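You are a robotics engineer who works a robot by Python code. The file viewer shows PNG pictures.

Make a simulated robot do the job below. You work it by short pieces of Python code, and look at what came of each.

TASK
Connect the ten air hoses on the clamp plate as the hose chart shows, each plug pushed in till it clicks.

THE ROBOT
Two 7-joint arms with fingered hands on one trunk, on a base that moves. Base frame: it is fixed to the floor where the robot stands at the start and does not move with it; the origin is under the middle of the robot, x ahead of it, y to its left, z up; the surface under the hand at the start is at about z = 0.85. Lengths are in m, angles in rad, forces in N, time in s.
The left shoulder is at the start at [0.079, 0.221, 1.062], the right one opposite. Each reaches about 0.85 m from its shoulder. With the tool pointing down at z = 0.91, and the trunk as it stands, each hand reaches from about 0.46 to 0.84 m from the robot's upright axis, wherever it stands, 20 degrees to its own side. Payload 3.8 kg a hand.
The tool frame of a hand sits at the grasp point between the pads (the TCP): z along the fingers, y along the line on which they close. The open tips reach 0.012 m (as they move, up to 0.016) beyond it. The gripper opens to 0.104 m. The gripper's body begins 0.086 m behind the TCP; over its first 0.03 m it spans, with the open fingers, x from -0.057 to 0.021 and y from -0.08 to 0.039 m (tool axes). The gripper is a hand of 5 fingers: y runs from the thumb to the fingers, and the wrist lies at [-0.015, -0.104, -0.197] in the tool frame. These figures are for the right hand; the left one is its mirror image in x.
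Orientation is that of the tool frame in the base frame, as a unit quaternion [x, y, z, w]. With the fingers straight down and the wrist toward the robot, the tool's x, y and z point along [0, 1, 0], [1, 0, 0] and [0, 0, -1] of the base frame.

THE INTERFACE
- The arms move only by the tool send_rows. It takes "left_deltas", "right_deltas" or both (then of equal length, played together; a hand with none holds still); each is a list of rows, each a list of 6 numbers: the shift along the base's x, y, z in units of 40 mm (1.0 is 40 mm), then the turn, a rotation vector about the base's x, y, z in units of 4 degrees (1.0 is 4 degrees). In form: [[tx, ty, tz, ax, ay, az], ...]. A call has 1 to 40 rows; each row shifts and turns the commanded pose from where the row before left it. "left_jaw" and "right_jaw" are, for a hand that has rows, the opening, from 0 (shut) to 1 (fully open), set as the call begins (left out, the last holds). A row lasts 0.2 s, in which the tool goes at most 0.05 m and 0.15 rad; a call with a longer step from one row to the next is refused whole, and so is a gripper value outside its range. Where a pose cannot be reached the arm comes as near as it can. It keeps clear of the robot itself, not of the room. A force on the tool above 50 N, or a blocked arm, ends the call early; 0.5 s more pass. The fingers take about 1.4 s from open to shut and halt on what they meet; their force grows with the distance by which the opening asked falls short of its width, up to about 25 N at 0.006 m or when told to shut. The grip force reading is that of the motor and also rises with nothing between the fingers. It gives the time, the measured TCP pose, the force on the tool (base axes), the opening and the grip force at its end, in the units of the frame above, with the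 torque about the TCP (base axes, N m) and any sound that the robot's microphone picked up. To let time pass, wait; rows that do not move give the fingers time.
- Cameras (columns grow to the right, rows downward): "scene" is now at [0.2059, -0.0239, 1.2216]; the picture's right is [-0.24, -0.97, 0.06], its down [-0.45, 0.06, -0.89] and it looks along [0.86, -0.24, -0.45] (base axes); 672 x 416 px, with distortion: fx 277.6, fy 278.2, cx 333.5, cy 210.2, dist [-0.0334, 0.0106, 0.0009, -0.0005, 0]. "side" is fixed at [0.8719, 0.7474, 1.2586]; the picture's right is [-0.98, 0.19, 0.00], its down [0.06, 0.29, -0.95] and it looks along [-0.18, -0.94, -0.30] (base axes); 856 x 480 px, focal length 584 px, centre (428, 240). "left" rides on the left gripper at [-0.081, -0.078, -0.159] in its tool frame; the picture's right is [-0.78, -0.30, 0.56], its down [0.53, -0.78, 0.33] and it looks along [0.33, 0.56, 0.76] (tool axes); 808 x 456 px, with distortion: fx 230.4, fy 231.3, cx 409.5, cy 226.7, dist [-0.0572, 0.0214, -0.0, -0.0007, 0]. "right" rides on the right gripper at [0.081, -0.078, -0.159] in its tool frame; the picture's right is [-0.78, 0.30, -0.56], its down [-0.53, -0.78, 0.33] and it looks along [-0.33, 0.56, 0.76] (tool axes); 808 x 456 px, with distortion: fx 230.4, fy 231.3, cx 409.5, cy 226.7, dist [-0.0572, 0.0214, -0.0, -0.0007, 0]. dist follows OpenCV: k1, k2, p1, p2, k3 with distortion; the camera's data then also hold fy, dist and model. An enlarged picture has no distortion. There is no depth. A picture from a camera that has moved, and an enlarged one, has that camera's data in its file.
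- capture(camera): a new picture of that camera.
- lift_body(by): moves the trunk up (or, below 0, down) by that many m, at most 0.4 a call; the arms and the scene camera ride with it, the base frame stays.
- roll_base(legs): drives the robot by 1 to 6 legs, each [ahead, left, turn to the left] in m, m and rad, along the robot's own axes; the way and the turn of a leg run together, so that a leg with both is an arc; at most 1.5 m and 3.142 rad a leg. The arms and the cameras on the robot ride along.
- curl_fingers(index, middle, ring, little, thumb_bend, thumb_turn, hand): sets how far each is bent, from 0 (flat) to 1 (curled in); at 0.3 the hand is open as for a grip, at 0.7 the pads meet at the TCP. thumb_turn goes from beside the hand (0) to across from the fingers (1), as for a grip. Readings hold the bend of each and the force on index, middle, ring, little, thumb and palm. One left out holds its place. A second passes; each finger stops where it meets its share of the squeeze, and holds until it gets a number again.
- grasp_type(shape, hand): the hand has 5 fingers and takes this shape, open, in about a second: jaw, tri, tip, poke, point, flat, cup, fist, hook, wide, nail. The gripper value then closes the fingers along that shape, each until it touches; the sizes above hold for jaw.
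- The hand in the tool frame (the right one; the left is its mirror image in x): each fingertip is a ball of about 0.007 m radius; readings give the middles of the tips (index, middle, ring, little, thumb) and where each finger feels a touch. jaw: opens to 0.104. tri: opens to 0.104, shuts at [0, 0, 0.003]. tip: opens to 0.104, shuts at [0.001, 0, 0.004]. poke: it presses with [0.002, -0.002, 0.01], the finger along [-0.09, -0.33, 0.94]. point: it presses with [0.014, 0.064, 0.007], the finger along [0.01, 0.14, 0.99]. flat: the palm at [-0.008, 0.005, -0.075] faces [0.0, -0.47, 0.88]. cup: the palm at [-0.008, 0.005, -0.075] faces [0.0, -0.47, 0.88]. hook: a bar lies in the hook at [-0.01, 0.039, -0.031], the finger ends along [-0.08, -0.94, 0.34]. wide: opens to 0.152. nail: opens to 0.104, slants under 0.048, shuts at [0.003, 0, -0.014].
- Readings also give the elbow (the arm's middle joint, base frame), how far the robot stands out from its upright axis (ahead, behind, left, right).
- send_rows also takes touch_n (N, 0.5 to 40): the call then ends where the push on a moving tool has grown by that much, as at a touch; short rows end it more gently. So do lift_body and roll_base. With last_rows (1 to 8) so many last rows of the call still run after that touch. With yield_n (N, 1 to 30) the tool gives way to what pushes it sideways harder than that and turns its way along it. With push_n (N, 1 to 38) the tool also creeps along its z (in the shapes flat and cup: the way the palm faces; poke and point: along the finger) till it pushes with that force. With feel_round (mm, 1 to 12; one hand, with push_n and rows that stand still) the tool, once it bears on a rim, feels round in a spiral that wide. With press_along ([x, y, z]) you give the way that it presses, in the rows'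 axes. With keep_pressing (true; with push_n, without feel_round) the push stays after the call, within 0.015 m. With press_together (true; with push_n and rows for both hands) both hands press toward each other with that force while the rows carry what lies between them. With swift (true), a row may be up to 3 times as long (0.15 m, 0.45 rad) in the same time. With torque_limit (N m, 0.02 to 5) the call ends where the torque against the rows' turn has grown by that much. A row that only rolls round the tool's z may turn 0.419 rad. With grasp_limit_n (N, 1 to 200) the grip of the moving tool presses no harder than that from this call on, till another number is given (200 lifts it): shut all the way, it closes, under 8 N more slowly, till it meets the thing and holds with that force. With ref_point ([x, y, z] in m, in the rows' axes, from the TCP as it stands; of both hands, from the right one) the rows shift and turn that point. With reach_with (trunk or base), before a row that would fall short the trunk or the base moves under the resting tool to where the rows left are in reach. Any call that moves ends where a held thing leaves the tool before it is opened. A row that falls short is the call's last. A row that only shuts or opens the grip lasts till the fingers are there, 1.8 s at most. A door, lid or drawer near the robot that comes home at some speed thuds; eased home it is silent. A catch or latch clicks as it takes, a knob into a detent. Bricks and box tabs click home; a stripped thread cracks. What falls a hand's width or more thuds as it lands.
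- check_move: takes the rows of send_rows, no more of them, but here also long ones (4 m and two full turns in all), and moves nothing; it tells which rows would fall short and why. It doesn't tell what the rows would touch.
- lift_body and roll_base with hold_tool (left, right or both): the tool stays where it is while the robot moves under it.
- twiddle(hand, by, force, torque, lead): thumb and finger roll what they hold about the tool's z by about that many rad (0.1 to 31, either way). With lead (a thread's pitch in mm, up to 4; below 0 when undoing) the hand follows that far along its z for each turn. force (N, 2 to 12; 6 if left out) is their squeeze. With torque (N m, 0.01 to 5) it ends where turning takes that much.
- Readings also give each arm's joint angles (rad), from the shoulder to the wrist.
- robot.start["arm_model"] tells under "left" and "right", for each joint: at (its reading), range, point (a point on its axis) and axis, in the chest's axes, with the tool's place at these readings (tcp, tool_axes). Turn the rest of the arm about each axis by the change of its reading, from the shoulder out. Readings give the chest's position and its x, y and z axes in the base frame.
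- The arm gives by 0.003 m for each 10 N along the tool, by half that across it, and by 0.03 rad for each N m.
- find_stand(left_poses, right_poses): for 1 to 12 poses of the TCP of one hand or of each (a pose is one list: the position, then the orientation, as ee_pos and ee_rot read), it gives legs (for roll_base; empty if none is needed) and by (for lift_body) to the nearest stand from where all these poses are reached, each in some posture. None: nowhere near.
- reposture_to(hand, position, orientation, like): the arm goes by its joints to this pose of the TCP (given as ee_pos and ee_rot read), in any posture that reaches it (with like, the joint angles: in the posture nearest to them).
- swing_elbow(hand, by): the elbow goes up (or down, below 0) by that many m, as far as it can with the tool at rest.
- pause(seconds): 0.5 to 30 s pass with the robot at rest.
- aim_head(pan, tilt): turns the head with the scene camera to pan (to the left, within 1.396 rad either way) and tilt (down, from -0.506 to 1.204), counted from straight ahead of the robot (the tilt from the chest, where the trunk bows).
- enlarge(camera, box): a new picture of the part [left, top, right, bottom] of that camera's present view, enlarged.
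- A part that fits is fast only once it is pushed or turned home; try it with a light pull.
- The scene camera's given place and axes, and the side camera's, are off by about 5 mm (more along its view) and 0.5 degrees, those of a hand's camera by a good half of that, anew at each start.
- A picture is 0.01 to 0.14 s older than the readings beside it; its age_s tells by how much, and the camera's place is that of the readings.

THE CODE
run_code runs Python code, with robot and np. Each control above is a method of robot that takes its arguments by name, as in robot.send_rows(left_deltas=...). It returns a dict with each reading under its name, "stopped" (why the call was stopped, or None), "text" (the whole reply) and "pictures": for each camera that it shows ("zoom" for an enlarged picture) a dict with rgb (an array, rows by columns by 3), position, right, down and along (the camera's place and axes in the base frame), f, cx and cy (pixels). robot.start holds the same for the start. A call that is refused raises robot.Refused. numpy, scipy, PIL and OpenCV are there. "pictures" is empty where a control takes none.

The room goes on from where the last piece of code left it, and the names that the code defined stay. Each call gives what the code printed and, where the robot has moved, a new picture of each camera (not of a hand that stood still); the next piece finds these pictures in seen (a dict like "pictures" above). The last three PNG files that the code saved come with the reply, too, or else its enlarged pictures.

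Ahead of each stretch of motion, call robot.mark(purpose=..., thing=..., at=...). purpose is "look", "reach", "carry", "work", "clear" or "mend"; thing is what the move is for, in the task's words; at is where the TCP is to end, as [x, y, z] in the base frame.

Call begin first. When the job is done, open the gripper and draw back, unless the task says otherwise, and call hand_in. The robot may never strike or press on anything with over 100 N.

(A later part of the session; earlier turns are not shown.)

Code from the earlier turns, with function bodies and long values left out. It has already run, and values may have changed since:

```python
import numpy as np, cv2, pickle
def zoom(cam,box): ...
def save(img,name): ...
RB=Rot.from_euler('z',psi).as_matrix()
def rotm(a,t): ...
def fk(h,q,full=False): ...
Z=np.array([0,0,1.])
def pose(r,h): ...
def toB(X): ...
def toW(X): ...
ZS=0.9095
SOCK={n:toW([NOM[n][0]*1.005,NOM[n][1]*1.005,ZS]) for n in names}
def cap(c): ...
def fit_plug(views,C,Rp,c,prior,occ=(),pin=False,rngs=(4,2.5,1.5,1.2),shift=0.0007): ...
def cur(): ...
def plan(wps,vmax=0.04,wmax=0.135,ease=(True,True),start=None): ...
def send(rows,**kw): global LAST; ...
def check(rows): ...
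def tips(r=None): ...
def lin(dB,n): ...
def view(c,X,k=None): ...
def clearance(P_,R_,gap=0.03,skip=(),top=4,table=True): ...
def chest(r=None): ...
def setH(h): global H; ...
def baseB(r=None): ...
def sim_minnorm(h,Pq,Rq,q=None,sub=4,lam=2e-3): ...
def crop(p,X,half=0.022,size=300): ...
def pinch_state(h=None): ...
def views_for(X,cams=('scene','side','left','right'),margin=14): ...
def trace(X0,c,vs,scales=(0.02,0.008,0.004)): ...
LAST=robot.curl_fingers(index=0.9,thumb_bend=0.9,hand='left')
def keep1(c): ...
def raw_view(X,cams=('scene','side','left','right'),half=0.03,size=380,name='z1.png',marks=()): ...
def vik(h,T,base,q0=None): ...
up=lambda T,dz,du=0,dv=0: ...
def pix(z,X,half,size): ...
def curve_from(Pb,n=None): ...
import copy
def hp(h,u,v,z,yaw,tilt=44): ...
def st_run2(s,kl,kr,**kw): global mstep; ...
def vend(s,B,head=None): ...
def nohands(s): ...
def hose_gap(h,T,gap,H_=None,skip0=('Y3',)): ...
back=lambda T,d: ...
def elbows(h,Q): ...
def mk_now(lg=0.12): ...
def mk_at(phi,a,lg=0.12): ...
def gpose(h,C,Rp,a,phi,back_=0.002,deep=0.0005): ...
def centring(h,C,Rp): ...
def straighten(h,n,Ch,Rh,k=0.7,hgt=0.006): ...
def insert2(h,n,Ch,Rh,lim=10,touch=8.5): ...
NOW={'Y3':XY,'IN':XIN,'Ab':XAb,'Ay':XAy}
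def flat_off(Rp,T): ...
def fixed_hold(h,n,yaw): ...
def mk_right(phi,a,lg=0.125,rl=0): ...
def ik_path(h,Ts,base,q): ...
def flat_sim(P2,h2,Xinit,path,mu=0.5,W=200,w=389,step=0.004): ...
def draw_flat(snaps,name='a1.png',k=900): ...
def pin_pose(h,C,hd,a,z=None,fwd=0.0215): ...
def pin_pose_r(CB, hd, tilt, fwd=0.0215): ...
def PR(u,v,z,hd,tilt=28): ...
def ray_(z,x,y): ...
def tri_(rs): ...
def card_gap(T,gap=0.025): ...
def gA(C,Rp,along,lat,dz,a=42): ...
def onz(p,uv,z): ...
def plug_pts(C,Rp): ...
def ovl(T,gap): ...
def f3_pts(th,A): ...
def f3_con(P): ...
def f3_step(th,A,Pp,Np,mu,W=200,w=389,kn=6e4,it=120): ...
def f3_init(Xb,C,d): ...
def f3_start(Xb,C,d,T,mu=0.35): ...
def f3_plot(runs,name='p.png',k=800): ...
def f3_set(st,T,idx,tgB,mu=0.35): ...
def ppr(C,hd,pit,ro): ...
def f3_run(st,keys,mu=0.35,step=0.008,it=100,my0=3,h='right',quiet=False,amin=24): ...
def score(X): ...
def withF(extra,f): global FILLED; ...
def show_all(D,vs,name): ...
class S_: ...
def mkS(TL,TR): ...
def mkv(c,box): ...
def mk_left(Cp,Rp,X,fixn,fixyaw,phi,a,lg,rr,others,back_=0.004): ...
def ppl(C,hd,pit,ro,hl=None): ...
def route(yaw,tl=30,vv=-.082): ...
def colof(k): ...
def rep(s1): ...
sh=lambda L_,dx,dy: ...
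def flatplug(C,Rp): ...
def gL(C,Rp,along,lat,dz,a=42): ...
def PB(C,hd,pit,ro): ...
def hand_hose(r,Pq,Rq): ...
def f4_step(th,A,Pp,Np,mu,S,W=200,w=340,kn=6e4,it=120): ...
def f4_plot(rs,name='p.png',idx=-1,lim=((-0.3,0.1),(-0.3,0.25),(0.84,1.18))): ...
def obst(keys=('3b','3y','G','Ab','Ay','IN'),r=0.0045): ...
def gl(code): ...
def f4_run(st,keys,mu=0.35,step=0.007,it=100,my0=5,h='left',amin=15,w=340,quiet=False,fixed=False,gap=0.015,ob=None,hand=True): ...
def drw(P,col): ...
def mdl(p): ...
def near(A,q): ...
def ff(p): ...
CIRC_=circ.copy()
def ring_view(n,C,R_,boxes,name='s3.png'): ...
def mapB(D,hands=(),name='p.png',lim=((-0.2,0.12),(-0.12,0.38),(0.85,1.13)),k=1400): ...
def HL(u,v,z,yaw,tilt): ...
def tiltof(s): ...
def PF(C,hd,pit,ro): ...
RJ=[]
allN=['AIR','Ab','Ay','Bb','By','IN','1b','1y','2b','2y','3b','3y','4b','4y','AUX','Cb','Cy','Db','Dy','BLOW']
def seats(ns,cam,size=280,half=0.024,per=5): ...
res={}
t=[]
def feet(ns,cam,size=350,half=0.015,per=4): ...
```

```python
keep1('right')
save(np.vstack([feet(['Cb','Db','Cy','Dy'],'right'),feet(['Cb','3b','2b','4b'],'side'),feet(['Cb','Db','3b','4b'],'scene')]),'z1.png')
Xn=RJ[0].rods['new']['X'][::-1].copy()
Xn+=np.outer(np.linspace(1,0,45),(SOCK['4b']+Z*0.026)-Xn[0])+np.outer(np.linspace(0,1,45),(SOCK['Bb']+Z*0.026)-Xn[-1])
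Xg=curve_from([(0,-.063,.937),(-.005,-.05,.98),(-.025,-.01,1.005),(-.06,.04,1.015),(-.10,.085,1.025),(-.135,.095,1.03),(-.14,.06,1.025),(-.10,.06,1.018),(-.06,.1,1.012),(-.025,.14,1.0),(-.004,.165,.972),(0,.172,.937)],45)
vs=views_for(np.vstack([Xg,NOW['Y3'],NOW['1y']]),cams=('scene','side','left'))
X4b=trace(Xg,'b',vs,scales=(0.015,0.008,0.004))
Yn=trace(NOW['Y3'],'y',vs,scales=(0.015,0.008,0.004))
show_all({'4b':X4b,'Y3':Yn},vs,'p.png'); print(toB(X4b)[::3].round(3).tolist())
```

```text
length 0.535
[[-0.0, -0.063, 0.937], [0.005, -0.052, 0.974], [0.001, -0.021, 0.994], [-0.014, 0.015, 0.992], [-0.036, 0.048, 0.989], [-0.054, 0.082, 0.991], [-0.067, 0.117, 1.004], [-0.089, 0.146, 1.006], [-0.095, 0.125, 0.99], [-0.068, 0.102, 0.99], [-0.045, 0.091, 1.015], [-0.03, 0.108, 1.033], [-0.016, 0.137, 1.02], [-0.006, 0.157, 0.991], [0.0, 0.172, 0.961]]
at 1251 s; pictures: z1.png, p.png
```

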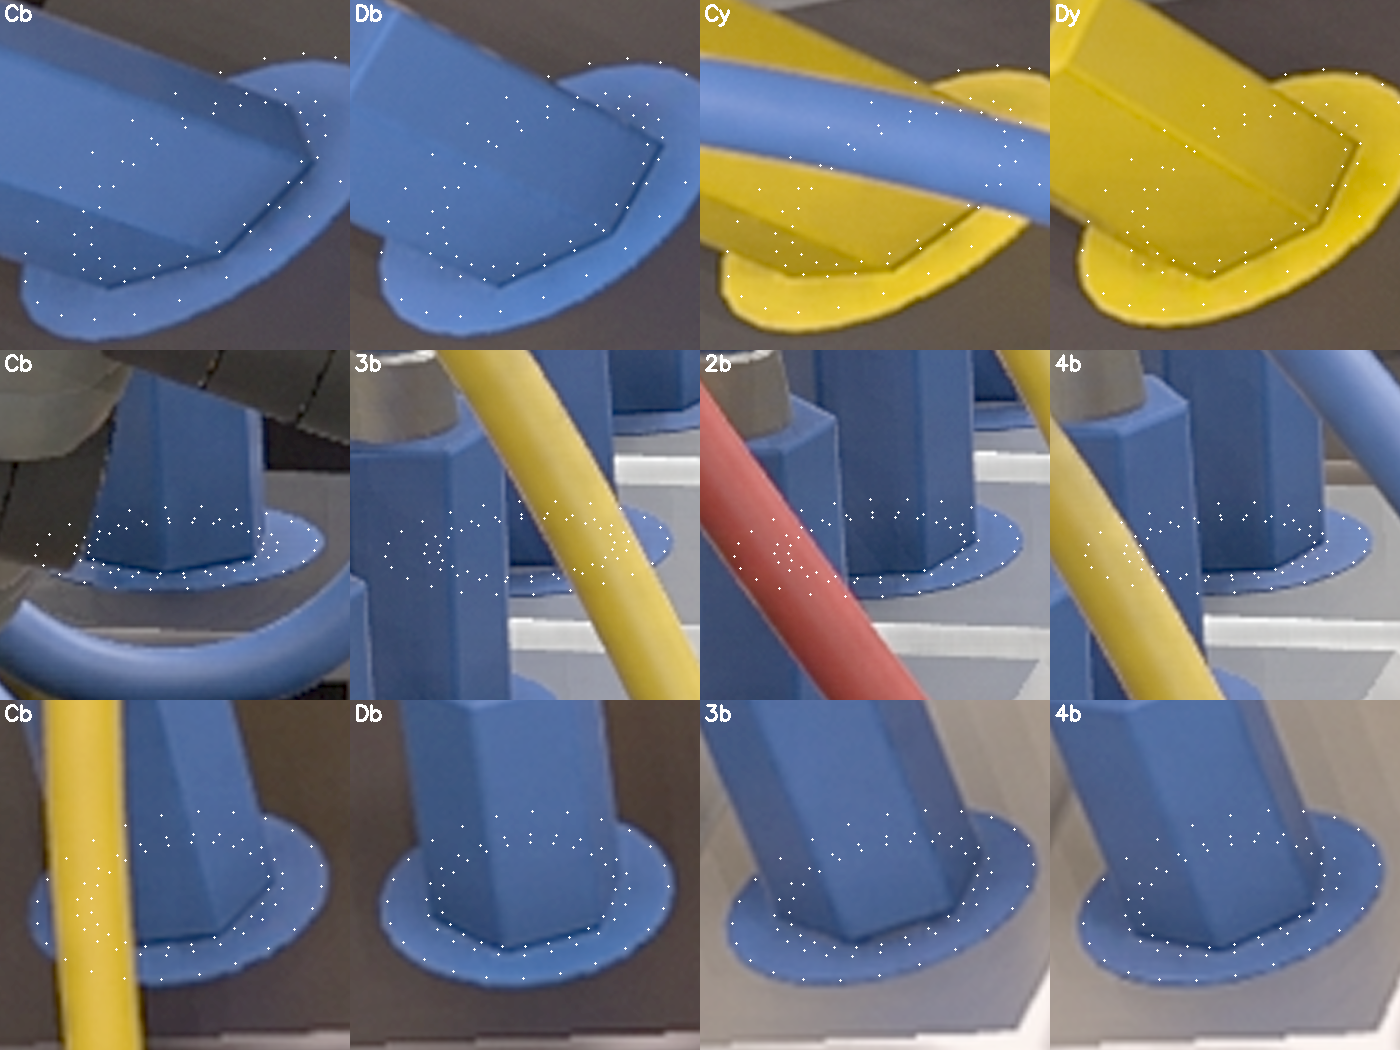

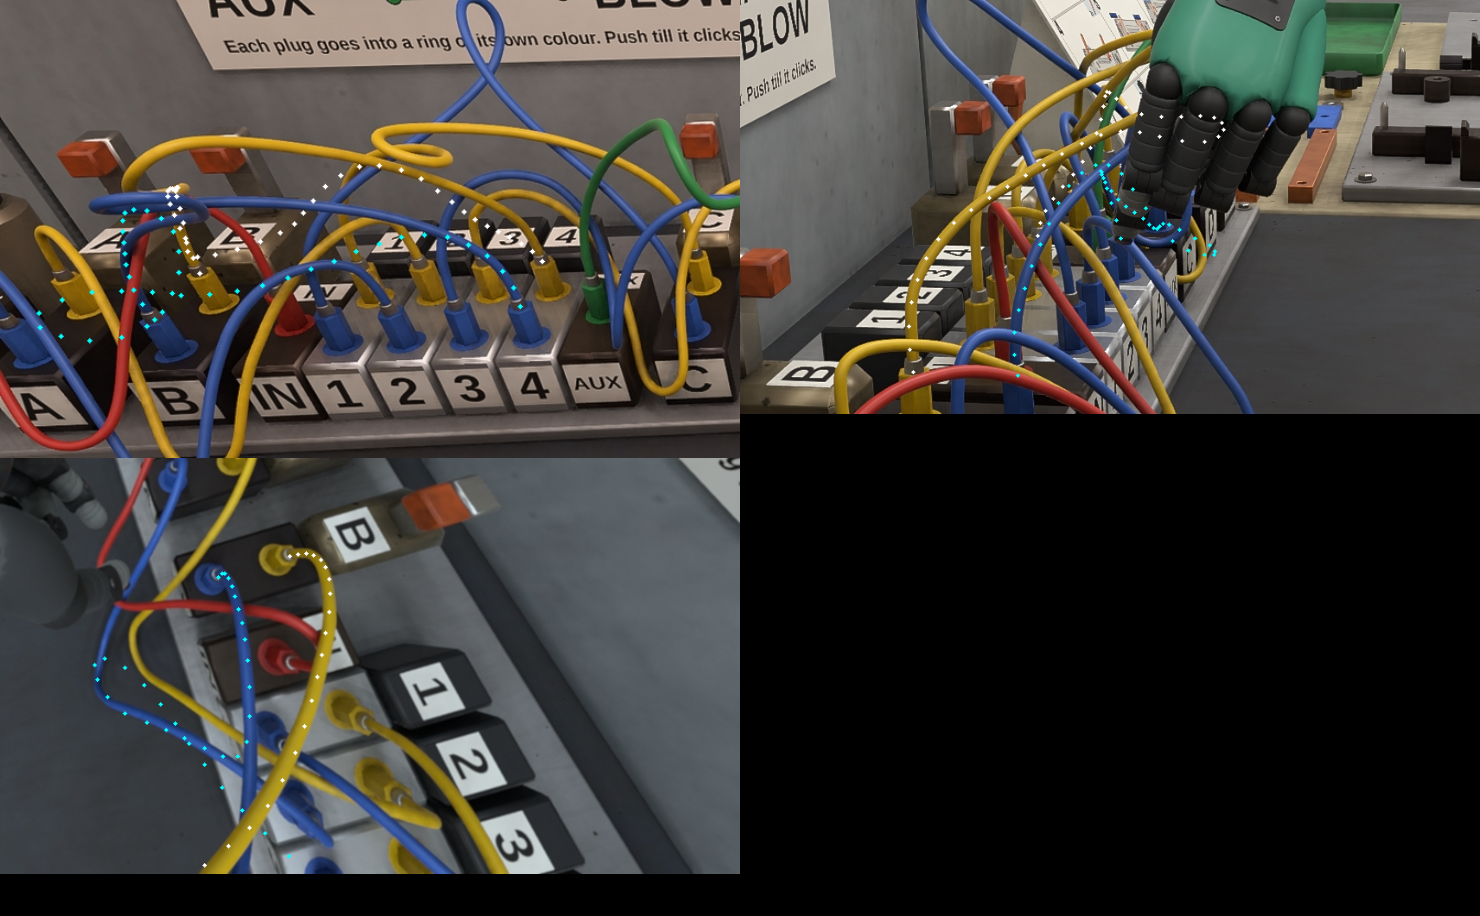

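```python
sR=copy.deepcopy(RJ[0]); sR.fix['left']=(sR.T['left'],sR.hold['left']); sR.on['left']=False
sR=st_run2(sR,[up(sR.T['left'],0.08)],[],piv=False,quiet=True)
Xs_=sR.rods['new']['X'][::-1].copy(); Ys_=sR.rods['Y3']['X'].copy()
Xs_+=np.outer(np.linspace(1,0,45),(SOCK['4b']+Z*0.026)-Xs_[0])+np.outer(np.linspace(0,1,45),(SOCK['Bb']+Z*0.026)-Xs_[-1])
X4b=trace(Xs_,'b',vs,scales=(0.012,0.006,0.004)); Yn=trace(Ys_,'y',vs,scales=(0.012,0.006,0.004))
show_all({'4b':X4b,'Y3':Yn},vs,'p.png'); print(toB(X4b)[::3].round(3).tolist()); print(toB(Yn)[::3].round(3).tolist())
HH=dict(NOW); HH['4b']=X4b; HH['Y3']=Yn
C=SOCK['3b']+Z*0.013; vw=[view('scene',C)]
pr=lambda C2,R2:np.r_[(C2-C)[:2]/0.0003,(C2-C)[2]/0.01,R2[:2,2]/0.01]
for ro in (0,20,40):
    C2,R3b,info=fit_plug(vw,C,np.diag([1.,-1,-1])@rotm(Z,np.radians(ro)),'b',pr,pin=False,rngs=(2,1.5,1.2)); e=R3b[:,1]@RB; print('flat normal heading',round(np.degrees(np.arctan2(e[1],e[0]))%60),info['rms'])
for yaw in (-80,-90,-100):
    for tilt in (45,55,65):
        T=hp('left',0,-.021,ZS+0.017,yaw,tilt); q_,err,mg,el=vik('left',T,tuple(baseB()))
        print(yaw,tilt,q_.round(2),el.round(2),clearance(T[0],T[1],0.022,skip=('3b',),top=2),{k:v for k,v in hose_gap('left',T,0.022,HH).items() if v[0]<10})
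```

```text
[[-0.0, -0.063, 0.937], [0.003, -0.059, 0.968], [-0.009, -0.047, 0.996], [-0.018, -0.025, 1.017], [-0.026, 0.005, 1.028], [-0.031, 0.036, 1.034], [-0.04, 0.065, 1.043], [-0.062, 0.063, 1.056], [-0.051, 0.031, 1.049], [-0.031, 0.05, 1.035], [-0.032, 0.082, 1.03], [-0.028, 0.112, 1.023], [-0.013, 0.138, 1.009], [-0.005, 0.161, 0.988], [-0.0, 0.173, 0.959]]
[[0.055, 0.172, 0.937], [0.055, 0.166, 0.973], [0.043, 0.152, 1.003], [0.022, 0.129, 1.02], [-0.002, 0.106, 1.033], [-0.023, 0.081, 1.024], [-0.042, 0.06, 1.003], [-0.073, 0.049, 1.002], [-0.071, 0.034, 1.027], [-0.037, 0.026, 1.033], [-0.009, 0.009, 1.039], [-0.0, -0.021, 1.038], [0.007, -0.042, 1.013], [0.025, -0.048, 0.984], [0.047, -0.056, 0.957]]
flat normal heading 42 0.5
flat normal heading 16 0.47
flat normal heading 16 0.49
-80 45 [ 0.64  0.27 -0.21  1.55 -0.33 -1.33  1.82] [-0.47 -0.04  0.94] [(-0.0043, 'plug2b', 'idx1'), (0.0036, 'plug4b', 'th0')] {'Ab': (3, 'Lidx')}
-80 55 [ 0.53  0.25 -0.17  1.61 -0.42 -1.15  1.95] [-0.5  -0.04  0.93] [(-0.0034, 'plug2b', 'idx1'), (0.0046, 'plug4b', 'th0')] {'Ab': (4, 'Lidx')}
-80 65 [ 0.44  0.22 -0.13  1.63 -0.54 -0.96  2.1 ] [-0.52 -0.05  0.91] [(-0.0019, 'plug2b', 'idx1'), (0.0055, 'plug4b', 'th0')] {'Ab': (5, 'Lidx')}
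-90 45 [ 0.69  0.18 -0.22  1.47 -0.51 -1.43  1.95] [-0.46 -0.06  0.95] [(-0.001, 'plug4b', 'th1'), (-0.0, 'plug2b', 'idx1')] {'Ab': (7, 'Lidx'), '4b': (8, 'Lth')}
-90 55 [ 0.59  0.18 -0.21  1.54 -0.6  -1.28  2.09] [-0.48 -0.06  0.93] [(0.0007, 'plug2b', 'idx1'), (0.0008, 'plug4b', 'th1')] {'Ab': (8, 'Lidx'), '4b': (9, 'Lth')}
-90 65 [ 0.5   0.17 -0.19  1.56 -0.73 -1.12  2.27] [-0.5  -0.07  0.92] [(0.0014, 'plug4b', 'th0'), (0.0015, 'plug2b', 'idx1')] {'Ab': (9, 'Lidx'), '4b': (9, 'Lth')}
-100 45 [ 0.76  0.11 -0.23  1.35 -0.65 -1.53  2.08] [-0.44 -0.09  0.96] [(-0.0049, 'plug4b', 'th1'), (0.0036, 'plug2b', 'idx1')] {'4b': (4, 'Lth')}
-100 55 [ 0.66  0.11 -0.24  1.42 -0.74 -1.4   2.23] [-0.46 -0.08  0.94] [(-0.0043, 'plug4b', 'th1'), (0.0049, 'plug2b', 'idx1')] {'4b': (5, 'Lth')}
-100 65 [ 0.59  0.11 -0.25  1.44 -0.87 -1.27  2.41] [-0.48 -0.08  0.93] [(-0.0031, 'plug4b', 'th1'), (0.0055, 'plug2b', 'idx0')] {'4b': (5, 'Lth')}
at 1251 s; pictures: p.png
```

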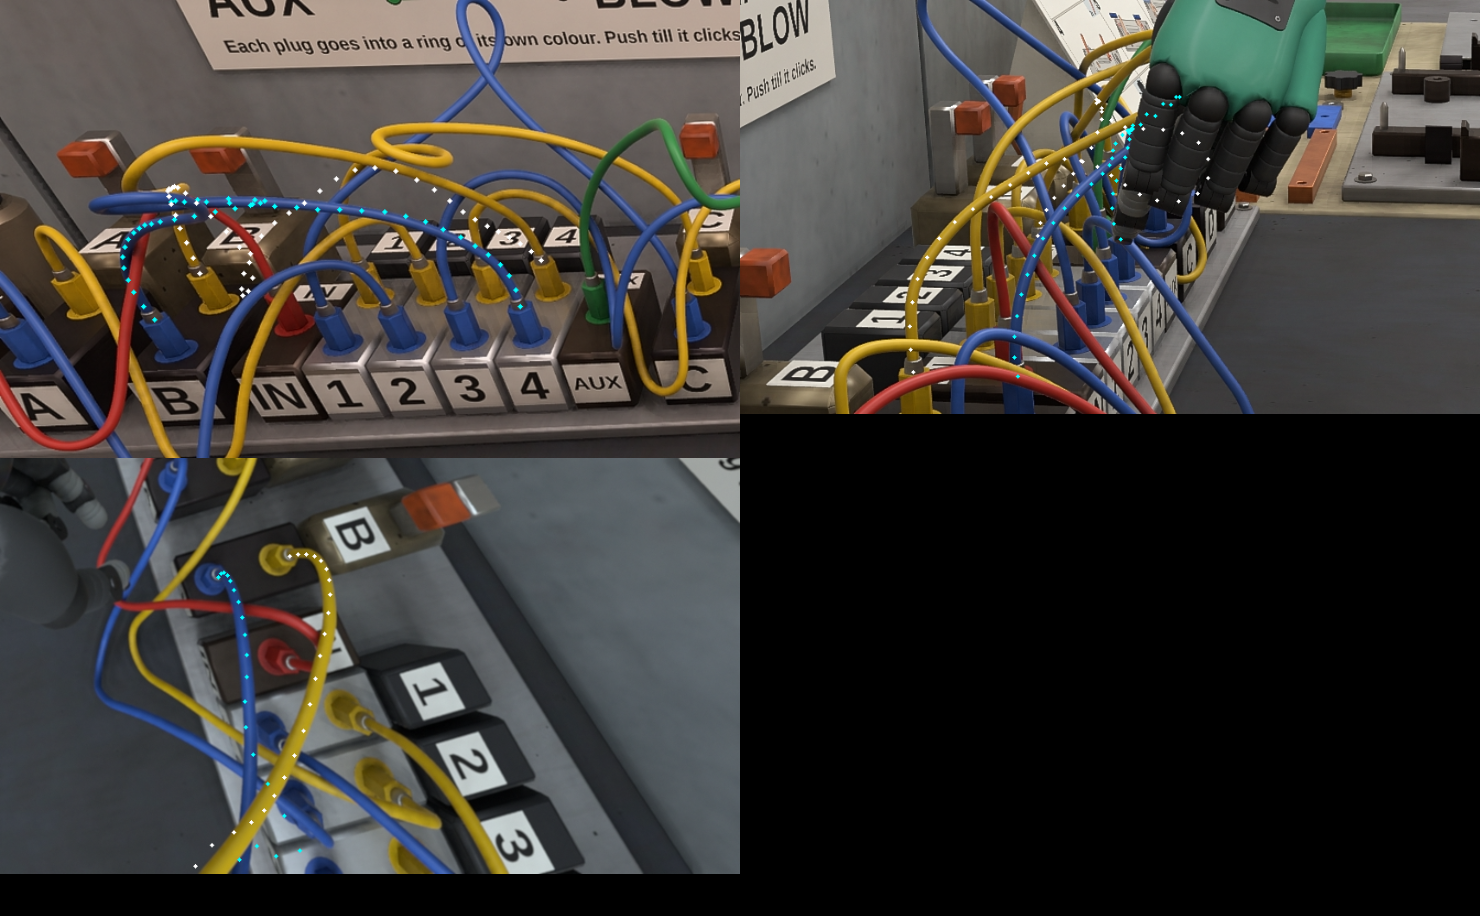

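```python
setH('left')
HH['blob']=toW(np.array([[-.13,.10,1.06],[-.14,.06,1.07],[-.11,.03,1.09],[-.09,.07,1.11]]))
tp3=hp('left',0.0,-.021,ZS+0.0335,-91,52); hv3=hp('left',-0.028,-.0215,ZS+0.038,-91,52)
K3=[hp('left',-.19,.17,1.035,-85,30),hp('left',-.205,.04,.985,-88,46),hp('left',-.11,-.018,.955,-91,52),hv3]
rows,Pq,Rq=plan(K3,vmax=0.03,wmax=0.1); Q=sim_minnorm('left',Pq,Rq); c_,C_=chest()
for i in list(range(0,len(Pq),2))+[len(Pq)-1]:
    el=toB(c_+C_@fk('left',Q[i],True)[2][3])
    print(toB(Pq[i]).round(3),Q[i].round(2),'elbow',el.round(2),clearance(Pq[i],Rq[i],0.018,top=1),{k:v for k,v in hose_gap('left',(Pq[i],Rq[i]),0.018,HH).items() if v[0]<25})
print(clearance(tp3[0],tp3[1],0.017,skip=('3b',),top=3),{k:v for k,v in hose_gap('left',tp3,0.017,HH).items() if v[0]<25})
c=check(rows)
```

```text
[-0.085  0.201  1.039] [ 0.97  0.59  0.08  1.36  0.01 -1.8   1.39] elbow [-0.44  0.05  1.04] [(0.1139, 'plugBb', 'thT')] {}
[-0.138  0.195  1.039] [ 0.72  0.63  0.2   1.68  0.06 -1.85  1.36] elbow [-0.48  0.07  1.  ] [(0.151, 'plugBb', 'idxT')] {}
[-0.188  0.175  1.038] [ 0.46  0.63  0.32  2.01  0.08 -1.85  1.34] elbow [-0.53  0.07  0.97] [(0.1782, 'table', 'idxT')] {}
[-0.201  0.126  1.024] [ 0.3   0.52  0.31  2.22 -0.02 -1.8   1.46] elbow [-0.56  0.04  0.93] [(0.1645, 'table', 'idxT')] {}
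[-0.206  0.072  1.001] [ 0.18  0.43  0.19  2.34 -0.17 -1.74  1.62] elbow [-0.59  0.02  0.91] [(0.1424, 'table', 'idxT')] {}
[-0.198  0.021  0.978] [ 0.12  0.35  0.01  2.36 -0.37 -1.65  1.8 ] elbow [-0.61 -0.01  0.9 ] [(0.1167, 'table', 'lit2')] {}
[-0.149 -0.009  0.963] [ 0.24  0.3  -0.14  2.17 -0.5  -1.6   1.91] elbow [-0.57 -0.03  0.9 ] [(0.0987, 'table', 'lit2')] {}
[-0.092 -0.02   0.954] [ 0.39  0.25 -0.2   1.94 -0.55 -1.52  1.99] elbow [-0.53 -0.04  0.91] [(0.0686, 'valves', 'idxT')] {}
[-0.041 -0.021  0.951] [ 0.54  0.22 -0.22  1.72 -0.55 -1.45  2.01] elbow [-0.49 -0.05  0.93] [(0.024, 'plug3b', 'idxT')] {'Y3': (19, 'Lidx')}
[-0.031 -0.022  0.951] [ 0.57  0.21 -0.22  1.67 -0.55 -1.43  2.02] elbow [-0.49 -0.05  0.93] [(0.0141, 'plug3b', 'idxT')] {'Y3': (14, 'Lidx'), '3b': (20, 'Lidx')}
[(0.0056, 'plug4b', 'th0'), (0.0066, 'plug2b', 'idx0'), (0.0257, 'valves', 'idxT')] {'Y3': (15, 'Lidx'), 'Ab': (11, 'Lidx'), '3b': (5, 'Lidx'), '4b': (10, 'Lth')}
18 rows: every row is in reach
left fingertips at the last pose, as now bent (base frame): [[0.813, -0.214, 0.948], [0.763, -0.222, 0.973], [0.746, -0.221, 0.966], [0.735, -0.219, 0.961], [0.803, -0.249, 0.949]]
at 1251 s; pictures: scene, side
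```

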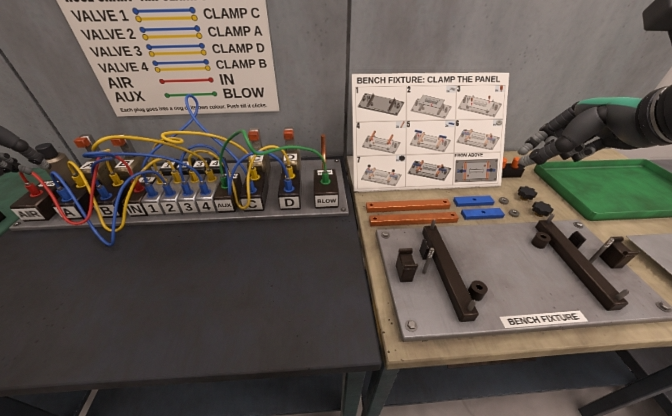

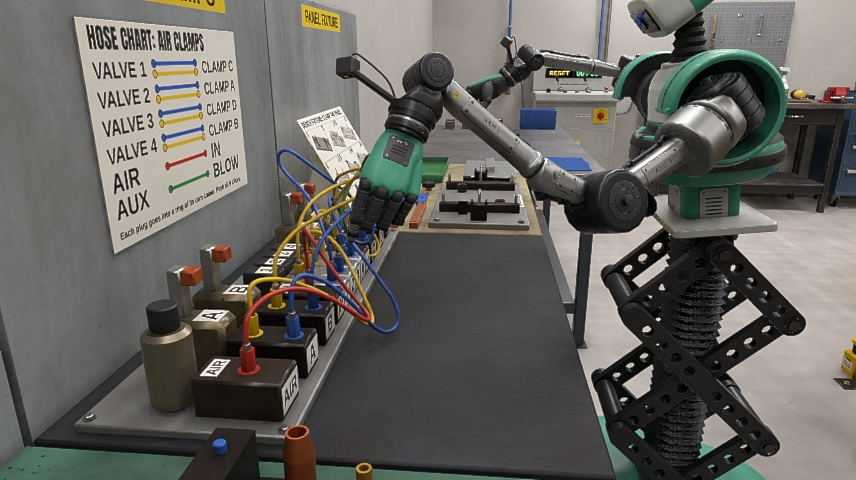

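```python
robot.mark(purpose='reach',thing='blue plug in valve 3, which stands slightly proud',at=[float(x) for x in tp3[0]])
r=send(rows+[[0]*6],jaw=0.17)
err=cur()[0]-hv3[0]; print((err@RB).round(4), toB(tips()).round(4))
keep1('left')
raw_view(SOCK['3b']+Z*0.025+RB@[-0.01,0,0],cams=('side','left','scene'),half=0.045,size=480,marks=[SOCK['3b'],SOCK['3b']+Z*0.033]+list(tips()))
```

```text
t 1254.7 stop: None | tcpB [-0.0297 -0.0218  0.951 ] F [0.1 0.4 0.1] gap 0.0166 ff [0.1, 0.1, 0.1, 0.1, 0.1, 0.0] q [ 0.57  0.22 -0.22  1.67 -0.55 -1.43  2.01] []
[ 0.0013 -0.0003  0.0003] [[-0.0262 -0.0054  0.9495]
 [-0.0278 -0.0393  0.9494]]
at 1255 s; pictures: scene, left, side, z1.png
```

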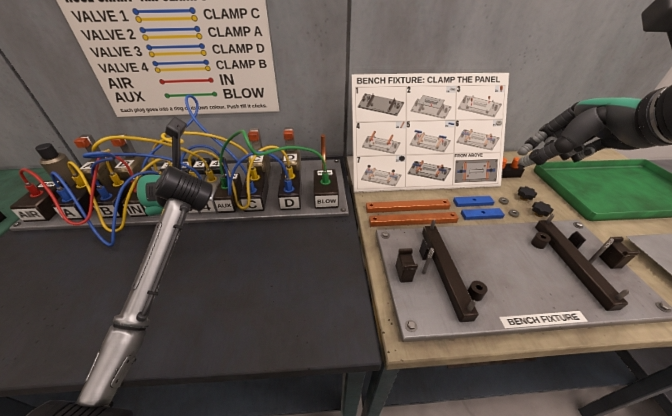

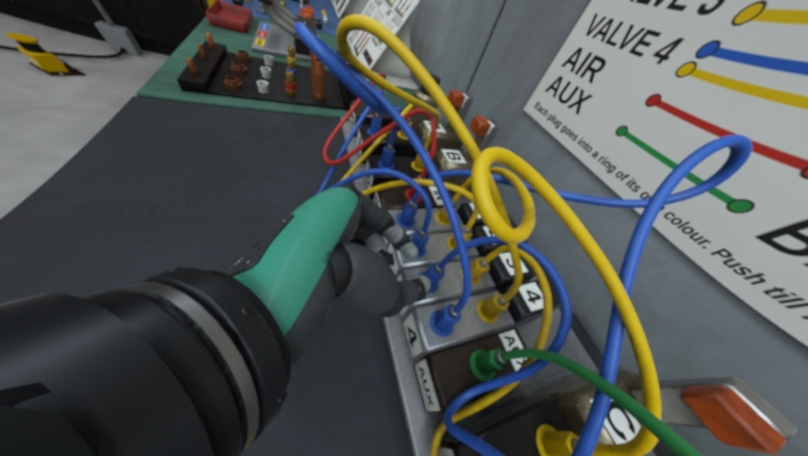

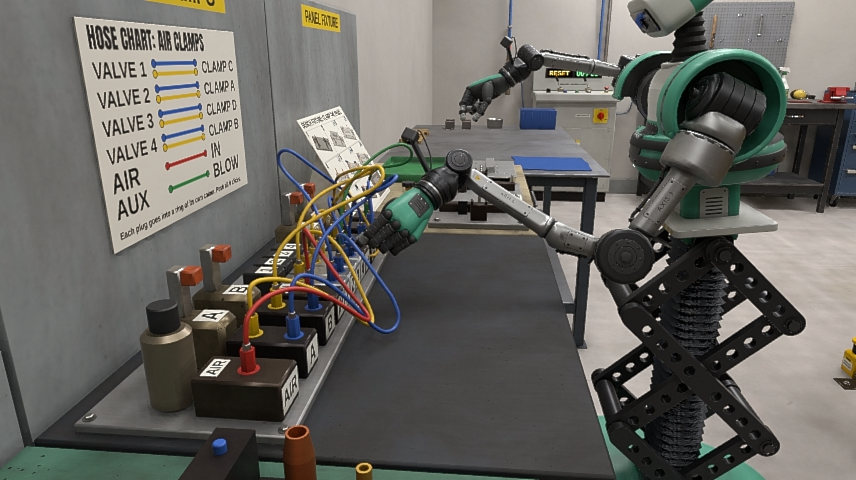

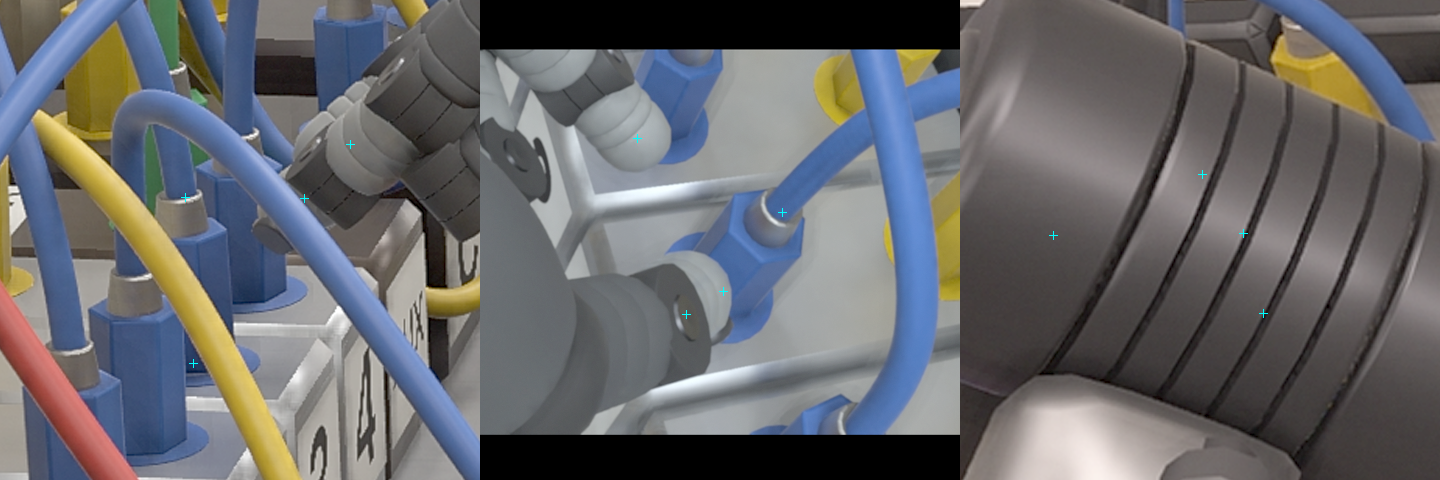

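```python
P_,R_=cur(); d=SOCK['3b']+Z*0.0345+RB@[-0.0008,0,0]-tips().mean(0)
rows,Pq,Rq=plan([(P_+d*[0.7,0.7,0.1],R_),(P_+d,R_)],vmax=0.007)
r=send(rows+[[0]*6],touch_n=4)
print(toB(tips()).round(4))
if not r['stopped']:
    robot.mark(purpose='work',thing='press the blue plug in valve 3 fully home',at=[float(x) for x in cur()[0]-Z*0.003])
    r=send([[0]*6]*4,jaw=0.0,grasp_limit_n=12); pinch_state(); print(toB(tips()).round(4))
keep1('left')
raw_view(SOCK['3b']+Z*0.02,cams=('side','left'),half=0.03,size=560,marks=[SOCK['3b']]+list(tips()))
```

```text
t 1256.5 stop: None | tcpB [-0.0043 -0.02    0.9464] F [-0.1  0.3 -0.6] gap 0.0166 ff [0.0, 0.1, 0.1, 0.0, 0.0, 0.0] q [ 0.64  0.19 -0.22  1.55 -0.55 -1.38  2.03] []
[[-0.0007 -0.0036  0.9449]
 [-0.0023 -0.0375  0.9448]]
t 1258.4 stop: None | tcpB [-0.0043 -0.0206  0.9468] F [ 0.  -0.5  0.4] gap 0.0044 ff [4.4, 0.0, 0.0, 0.0, 5.5, 0.1] q [ 0.64  0.19 -0.22  1.55 -0.55 -1.38  2.03] []
   left pinch: tips dx -0.0014 dy 0.0181 dz 0.0015 force 4.4 5.5
[[-0.0002 -0.013   0.945 ]
 [-0.002  -0.0311  0.9448]]
at 1258 s; pictures: scene, left, side, z1.png
```

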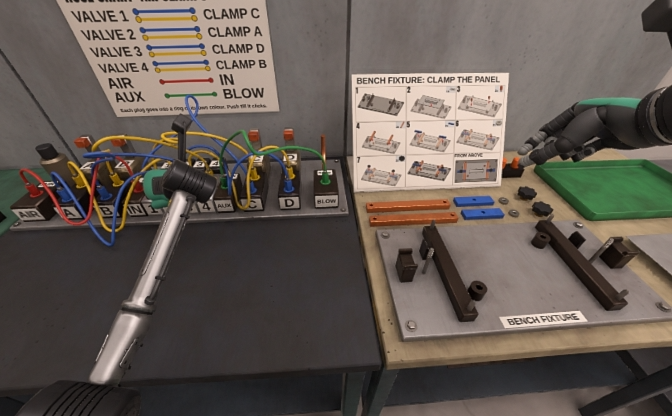

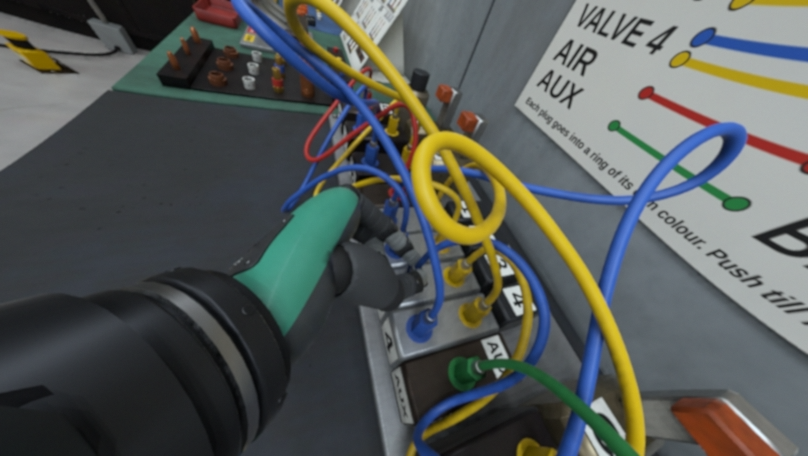

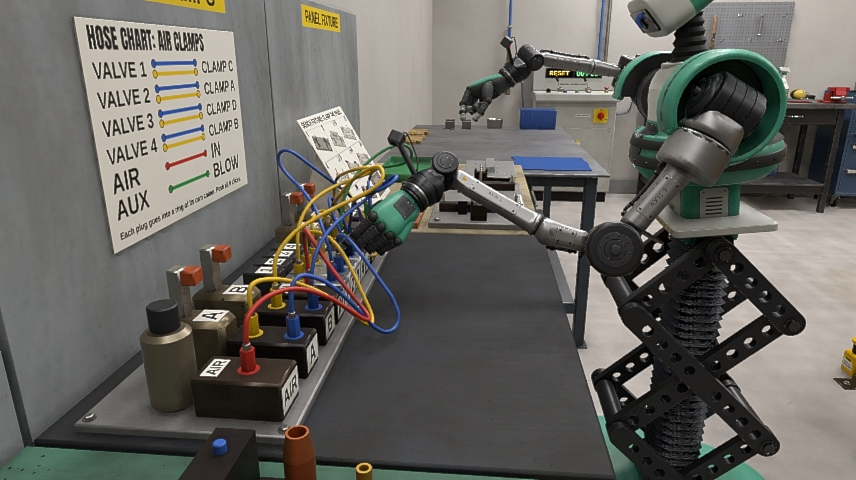

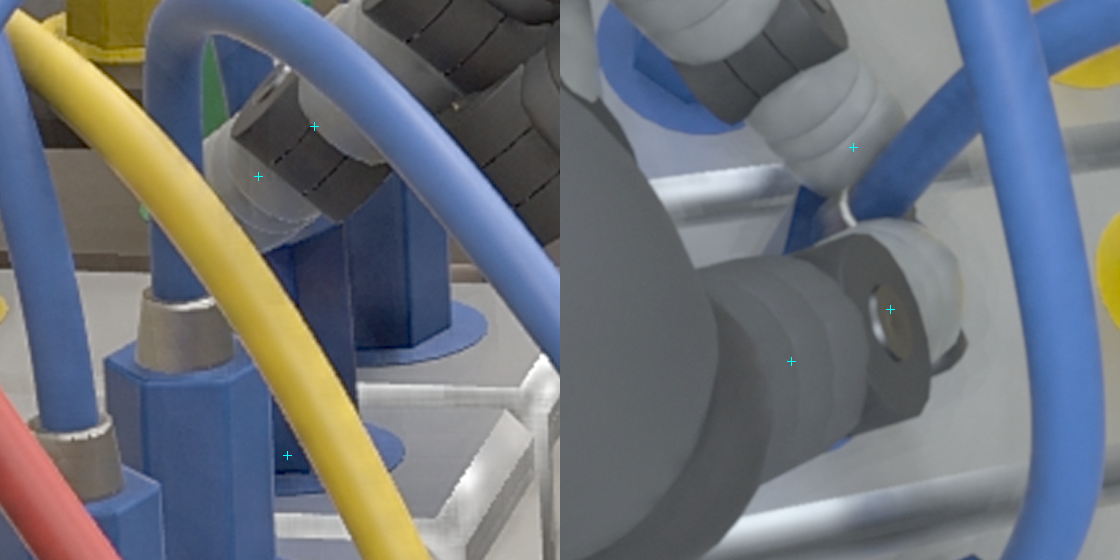

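```python
r=send(lin([0,0,-0.012],6)+[[0]*6]*2,touch_n=15,jaw=0.0,grasp_limit_n=18); pinch_state(); print(toB(tips()).round(4), [l for l in LAST['text'].split('\n') if 'heard' in l])
save(feet(['2b','3b','4b'],'side',size=460,per=3),'z1.png')
```

```text
t 1260.2 stop: None | tcpB [-0.0063 -0.0195  0.9447] F [-0.7 -0.7 14.8] gap 0.0033 ff [15.6, 0.1, 0.1, 0.0, 16.2, 0.1] q [ 0.63  0.23 -0.26  1.55 -0.54 -1.37  2.08] []
   left pinch: tips dx -0.0005 dy 0.0172 dz 0.0021 force 15.6 16.2
[[-0.0022 -0.0119  0.943 ]
 [-0.0039 -0.0292  0.9438]] []
at 1260 s; pictures: scene, side, z1.png
```

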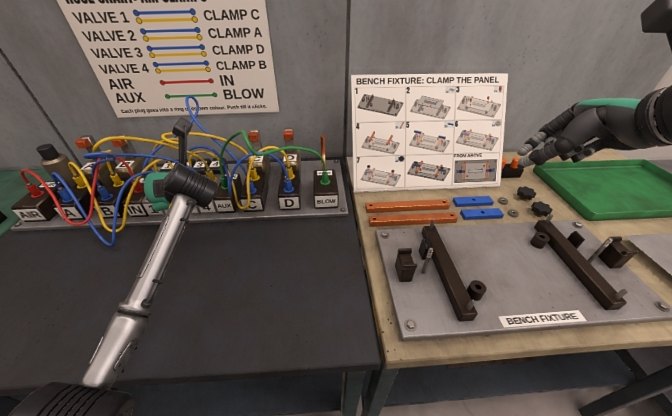

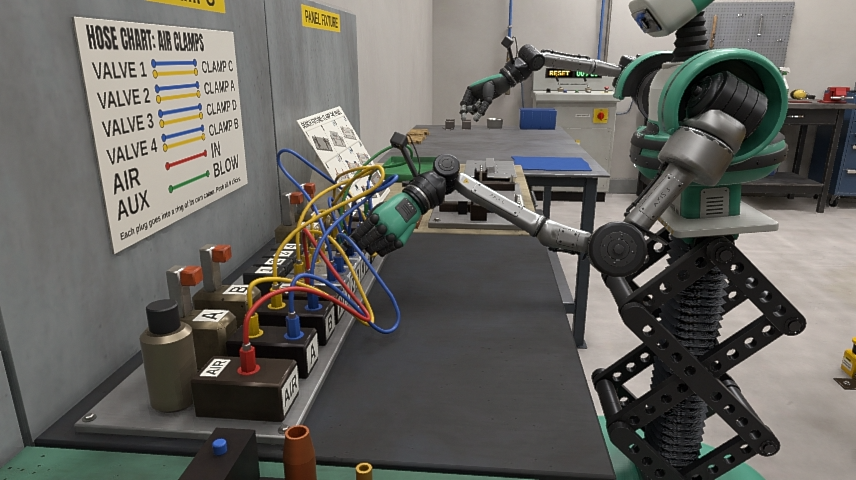

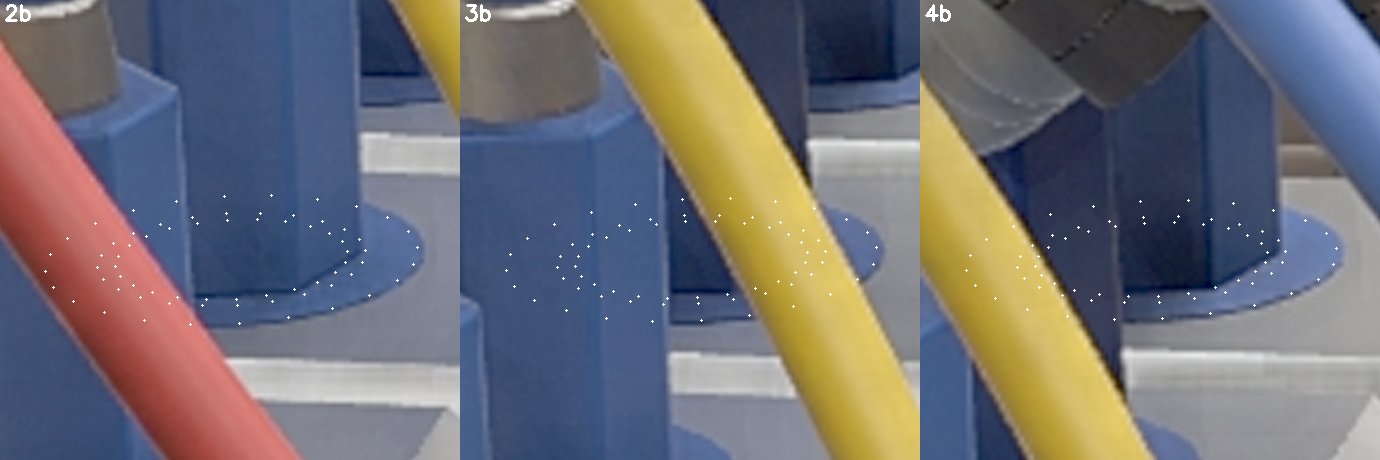

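```python
park=hp('left',-0.235,0.06,1.03,-80,40)
robot.mark(purpose='clear',thing='blue plug in valve 3',at=[float(x) for x in park[0]])
r=send(lin([0,0,0.009],2)+[[0]*6]*2,jaw=0.17); pinch_state(); print(toB(tips()).round(4))
if LAST['left_finger forces'][0]<2 and LAST['left_finger forces'][4]<2:
    P_,R_=cur()
    rows,Pq,Rq=plan([(P_+RB@[-0.03,0,0.004],R_),(P_+RB@[-0.075,0.002,0.008],R_)],vmax=0.015,ease=(True,False))
    r=send(rows,touch_n=6)
    if not r['stopped']:
        rows,Pq,Rq=plan([hp('left',-.16,.0,.97,-88,49),park],vmax=0.03,wmax=0.1,ease=(False,True))
        print([min(v[0] for v in hose_gap('left',(Pq[i],Rq[i]),0.06,HH).values()) for i in range(len(Pq))])
        c=check(rows)
        if 'every row' in c['text']: r=send(rows+[[0]*6],jaw=0.7)
```

```text
t 1261.5 stop: None | tcpB [-0.0056 -0.0202  0.9445] F [-0.1 -0.3  0. ] gap 0.0207 ff [0.0, 0.0, 0.1, 0.1, 0.1, 0.1] q [ 0.64  0.22 -0.26  1.55 -0.53 -1.39  2.06] []
   left pinch: tips dx 0.0005 dy 0.0341 dz 0.0010 force 0.0 0.1
[[-0.0031 -0.0037  0.9419]
 [-0.0031 -0.0378  0.9428]]
t 1264.9 stop: None | tcpB [-0.0797 -0.0183  0.9503] F [-0.5  0.2 -0.6] gap 0.0203 ff [0.0, 0.0, 0.0, 0.0, 0.0, 0.0] q [ 0.43  0.28 -0.22  1.89 -0.52 -1.51  2.01] []
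[50, 60, 68, 73, 78, 84, 88, 91]
8 rows: every row is in reach
left fingertips at the last pose, as now bent (base frame): [[0.64, -0.08, 1.031], [0.596, -0.08, 1.064], [0.578, -0.075, 1.059], [0.566, -0.07, 1.058], [0.625, -0.109, 1.031]]
t 1266.9 stop: None | tcpB [-0.2385  0.0599  1.0352] F [-0.1 -0.4 -0.1] gap 0.0717 ff [0.0, 0.1, 0.1, 0.0, 0.1, 0.1] q [ 0.17  0.48  0.3   2.48  0.02 -1.84  1.51] []
at 1267 s; pictures: scene, left, side
```

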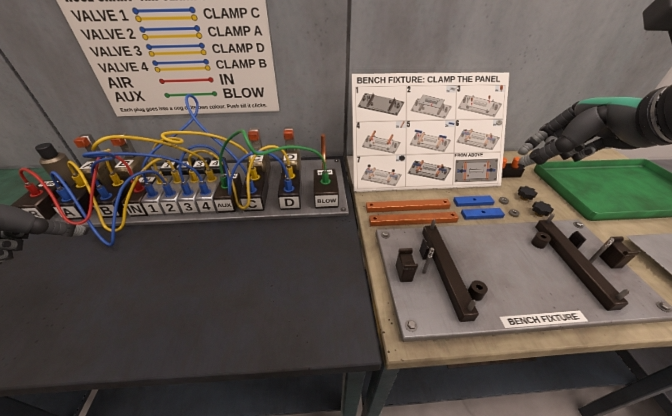

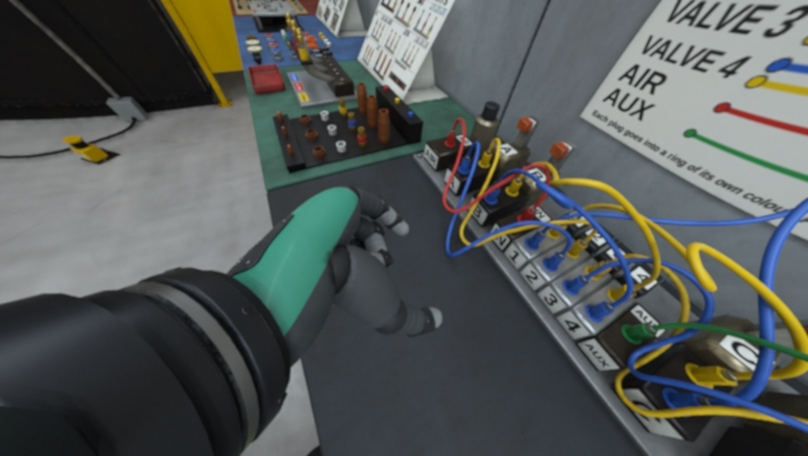

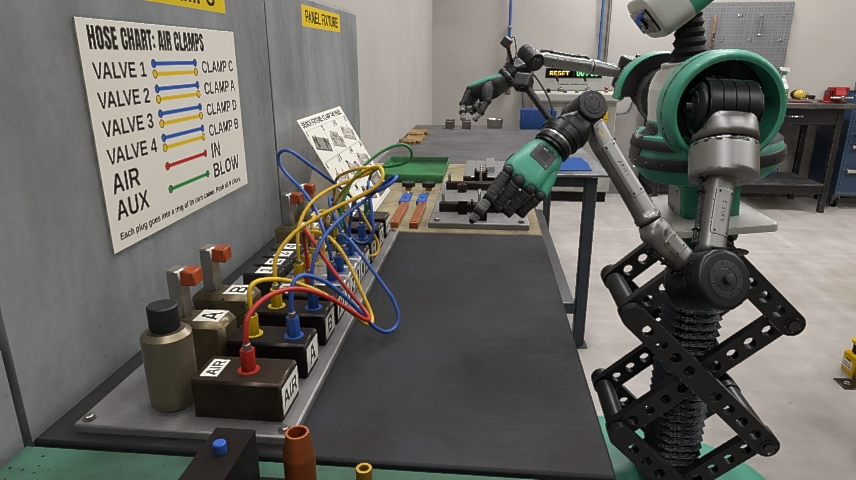

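```python
robot.mark(purpose='clear',thing='air hoses, all connected',at=[float(x) for x in pose(LAST,'right')[0]])
setH('right'); r=send([[0]*6]*3,jaw=0.7); setH('left')
save(feet(allN,'scene',size=280,per=5),'z1.png')
a=zoom('scene',[0,60,190,255])['rgb']; b=zoom('scene',[160,60,350,255])['rgb']; c=zoom('side',[70,10,260,260])['rgb']
hh=max(x.shape[0] for x in (a,b,c)); save(np.hstack([np.pad(x,((0,hh-x.shape[0]),(0,0),(0,0))) for x in (a,b,c)]),'s1.png')
save(np.vstack([robot.start['pictures']['side']['rgb'],cap('side')['rgb']]),'s2.png')
```

```text
t 1268.3 stop: None | tcpB [-0.1994 -0.6509  1.1051] F [0.1 0.1 0.2] gap 0.075 ff [0.0, 0.0, 0.0, 0.0, 0.0, 0.1] q [ 1.    1.73 -0.66  2.2   1.39 -0.91  1.4 ] []
at 1268 s; pictures: scene, right, side, z1.png, s2.png
```

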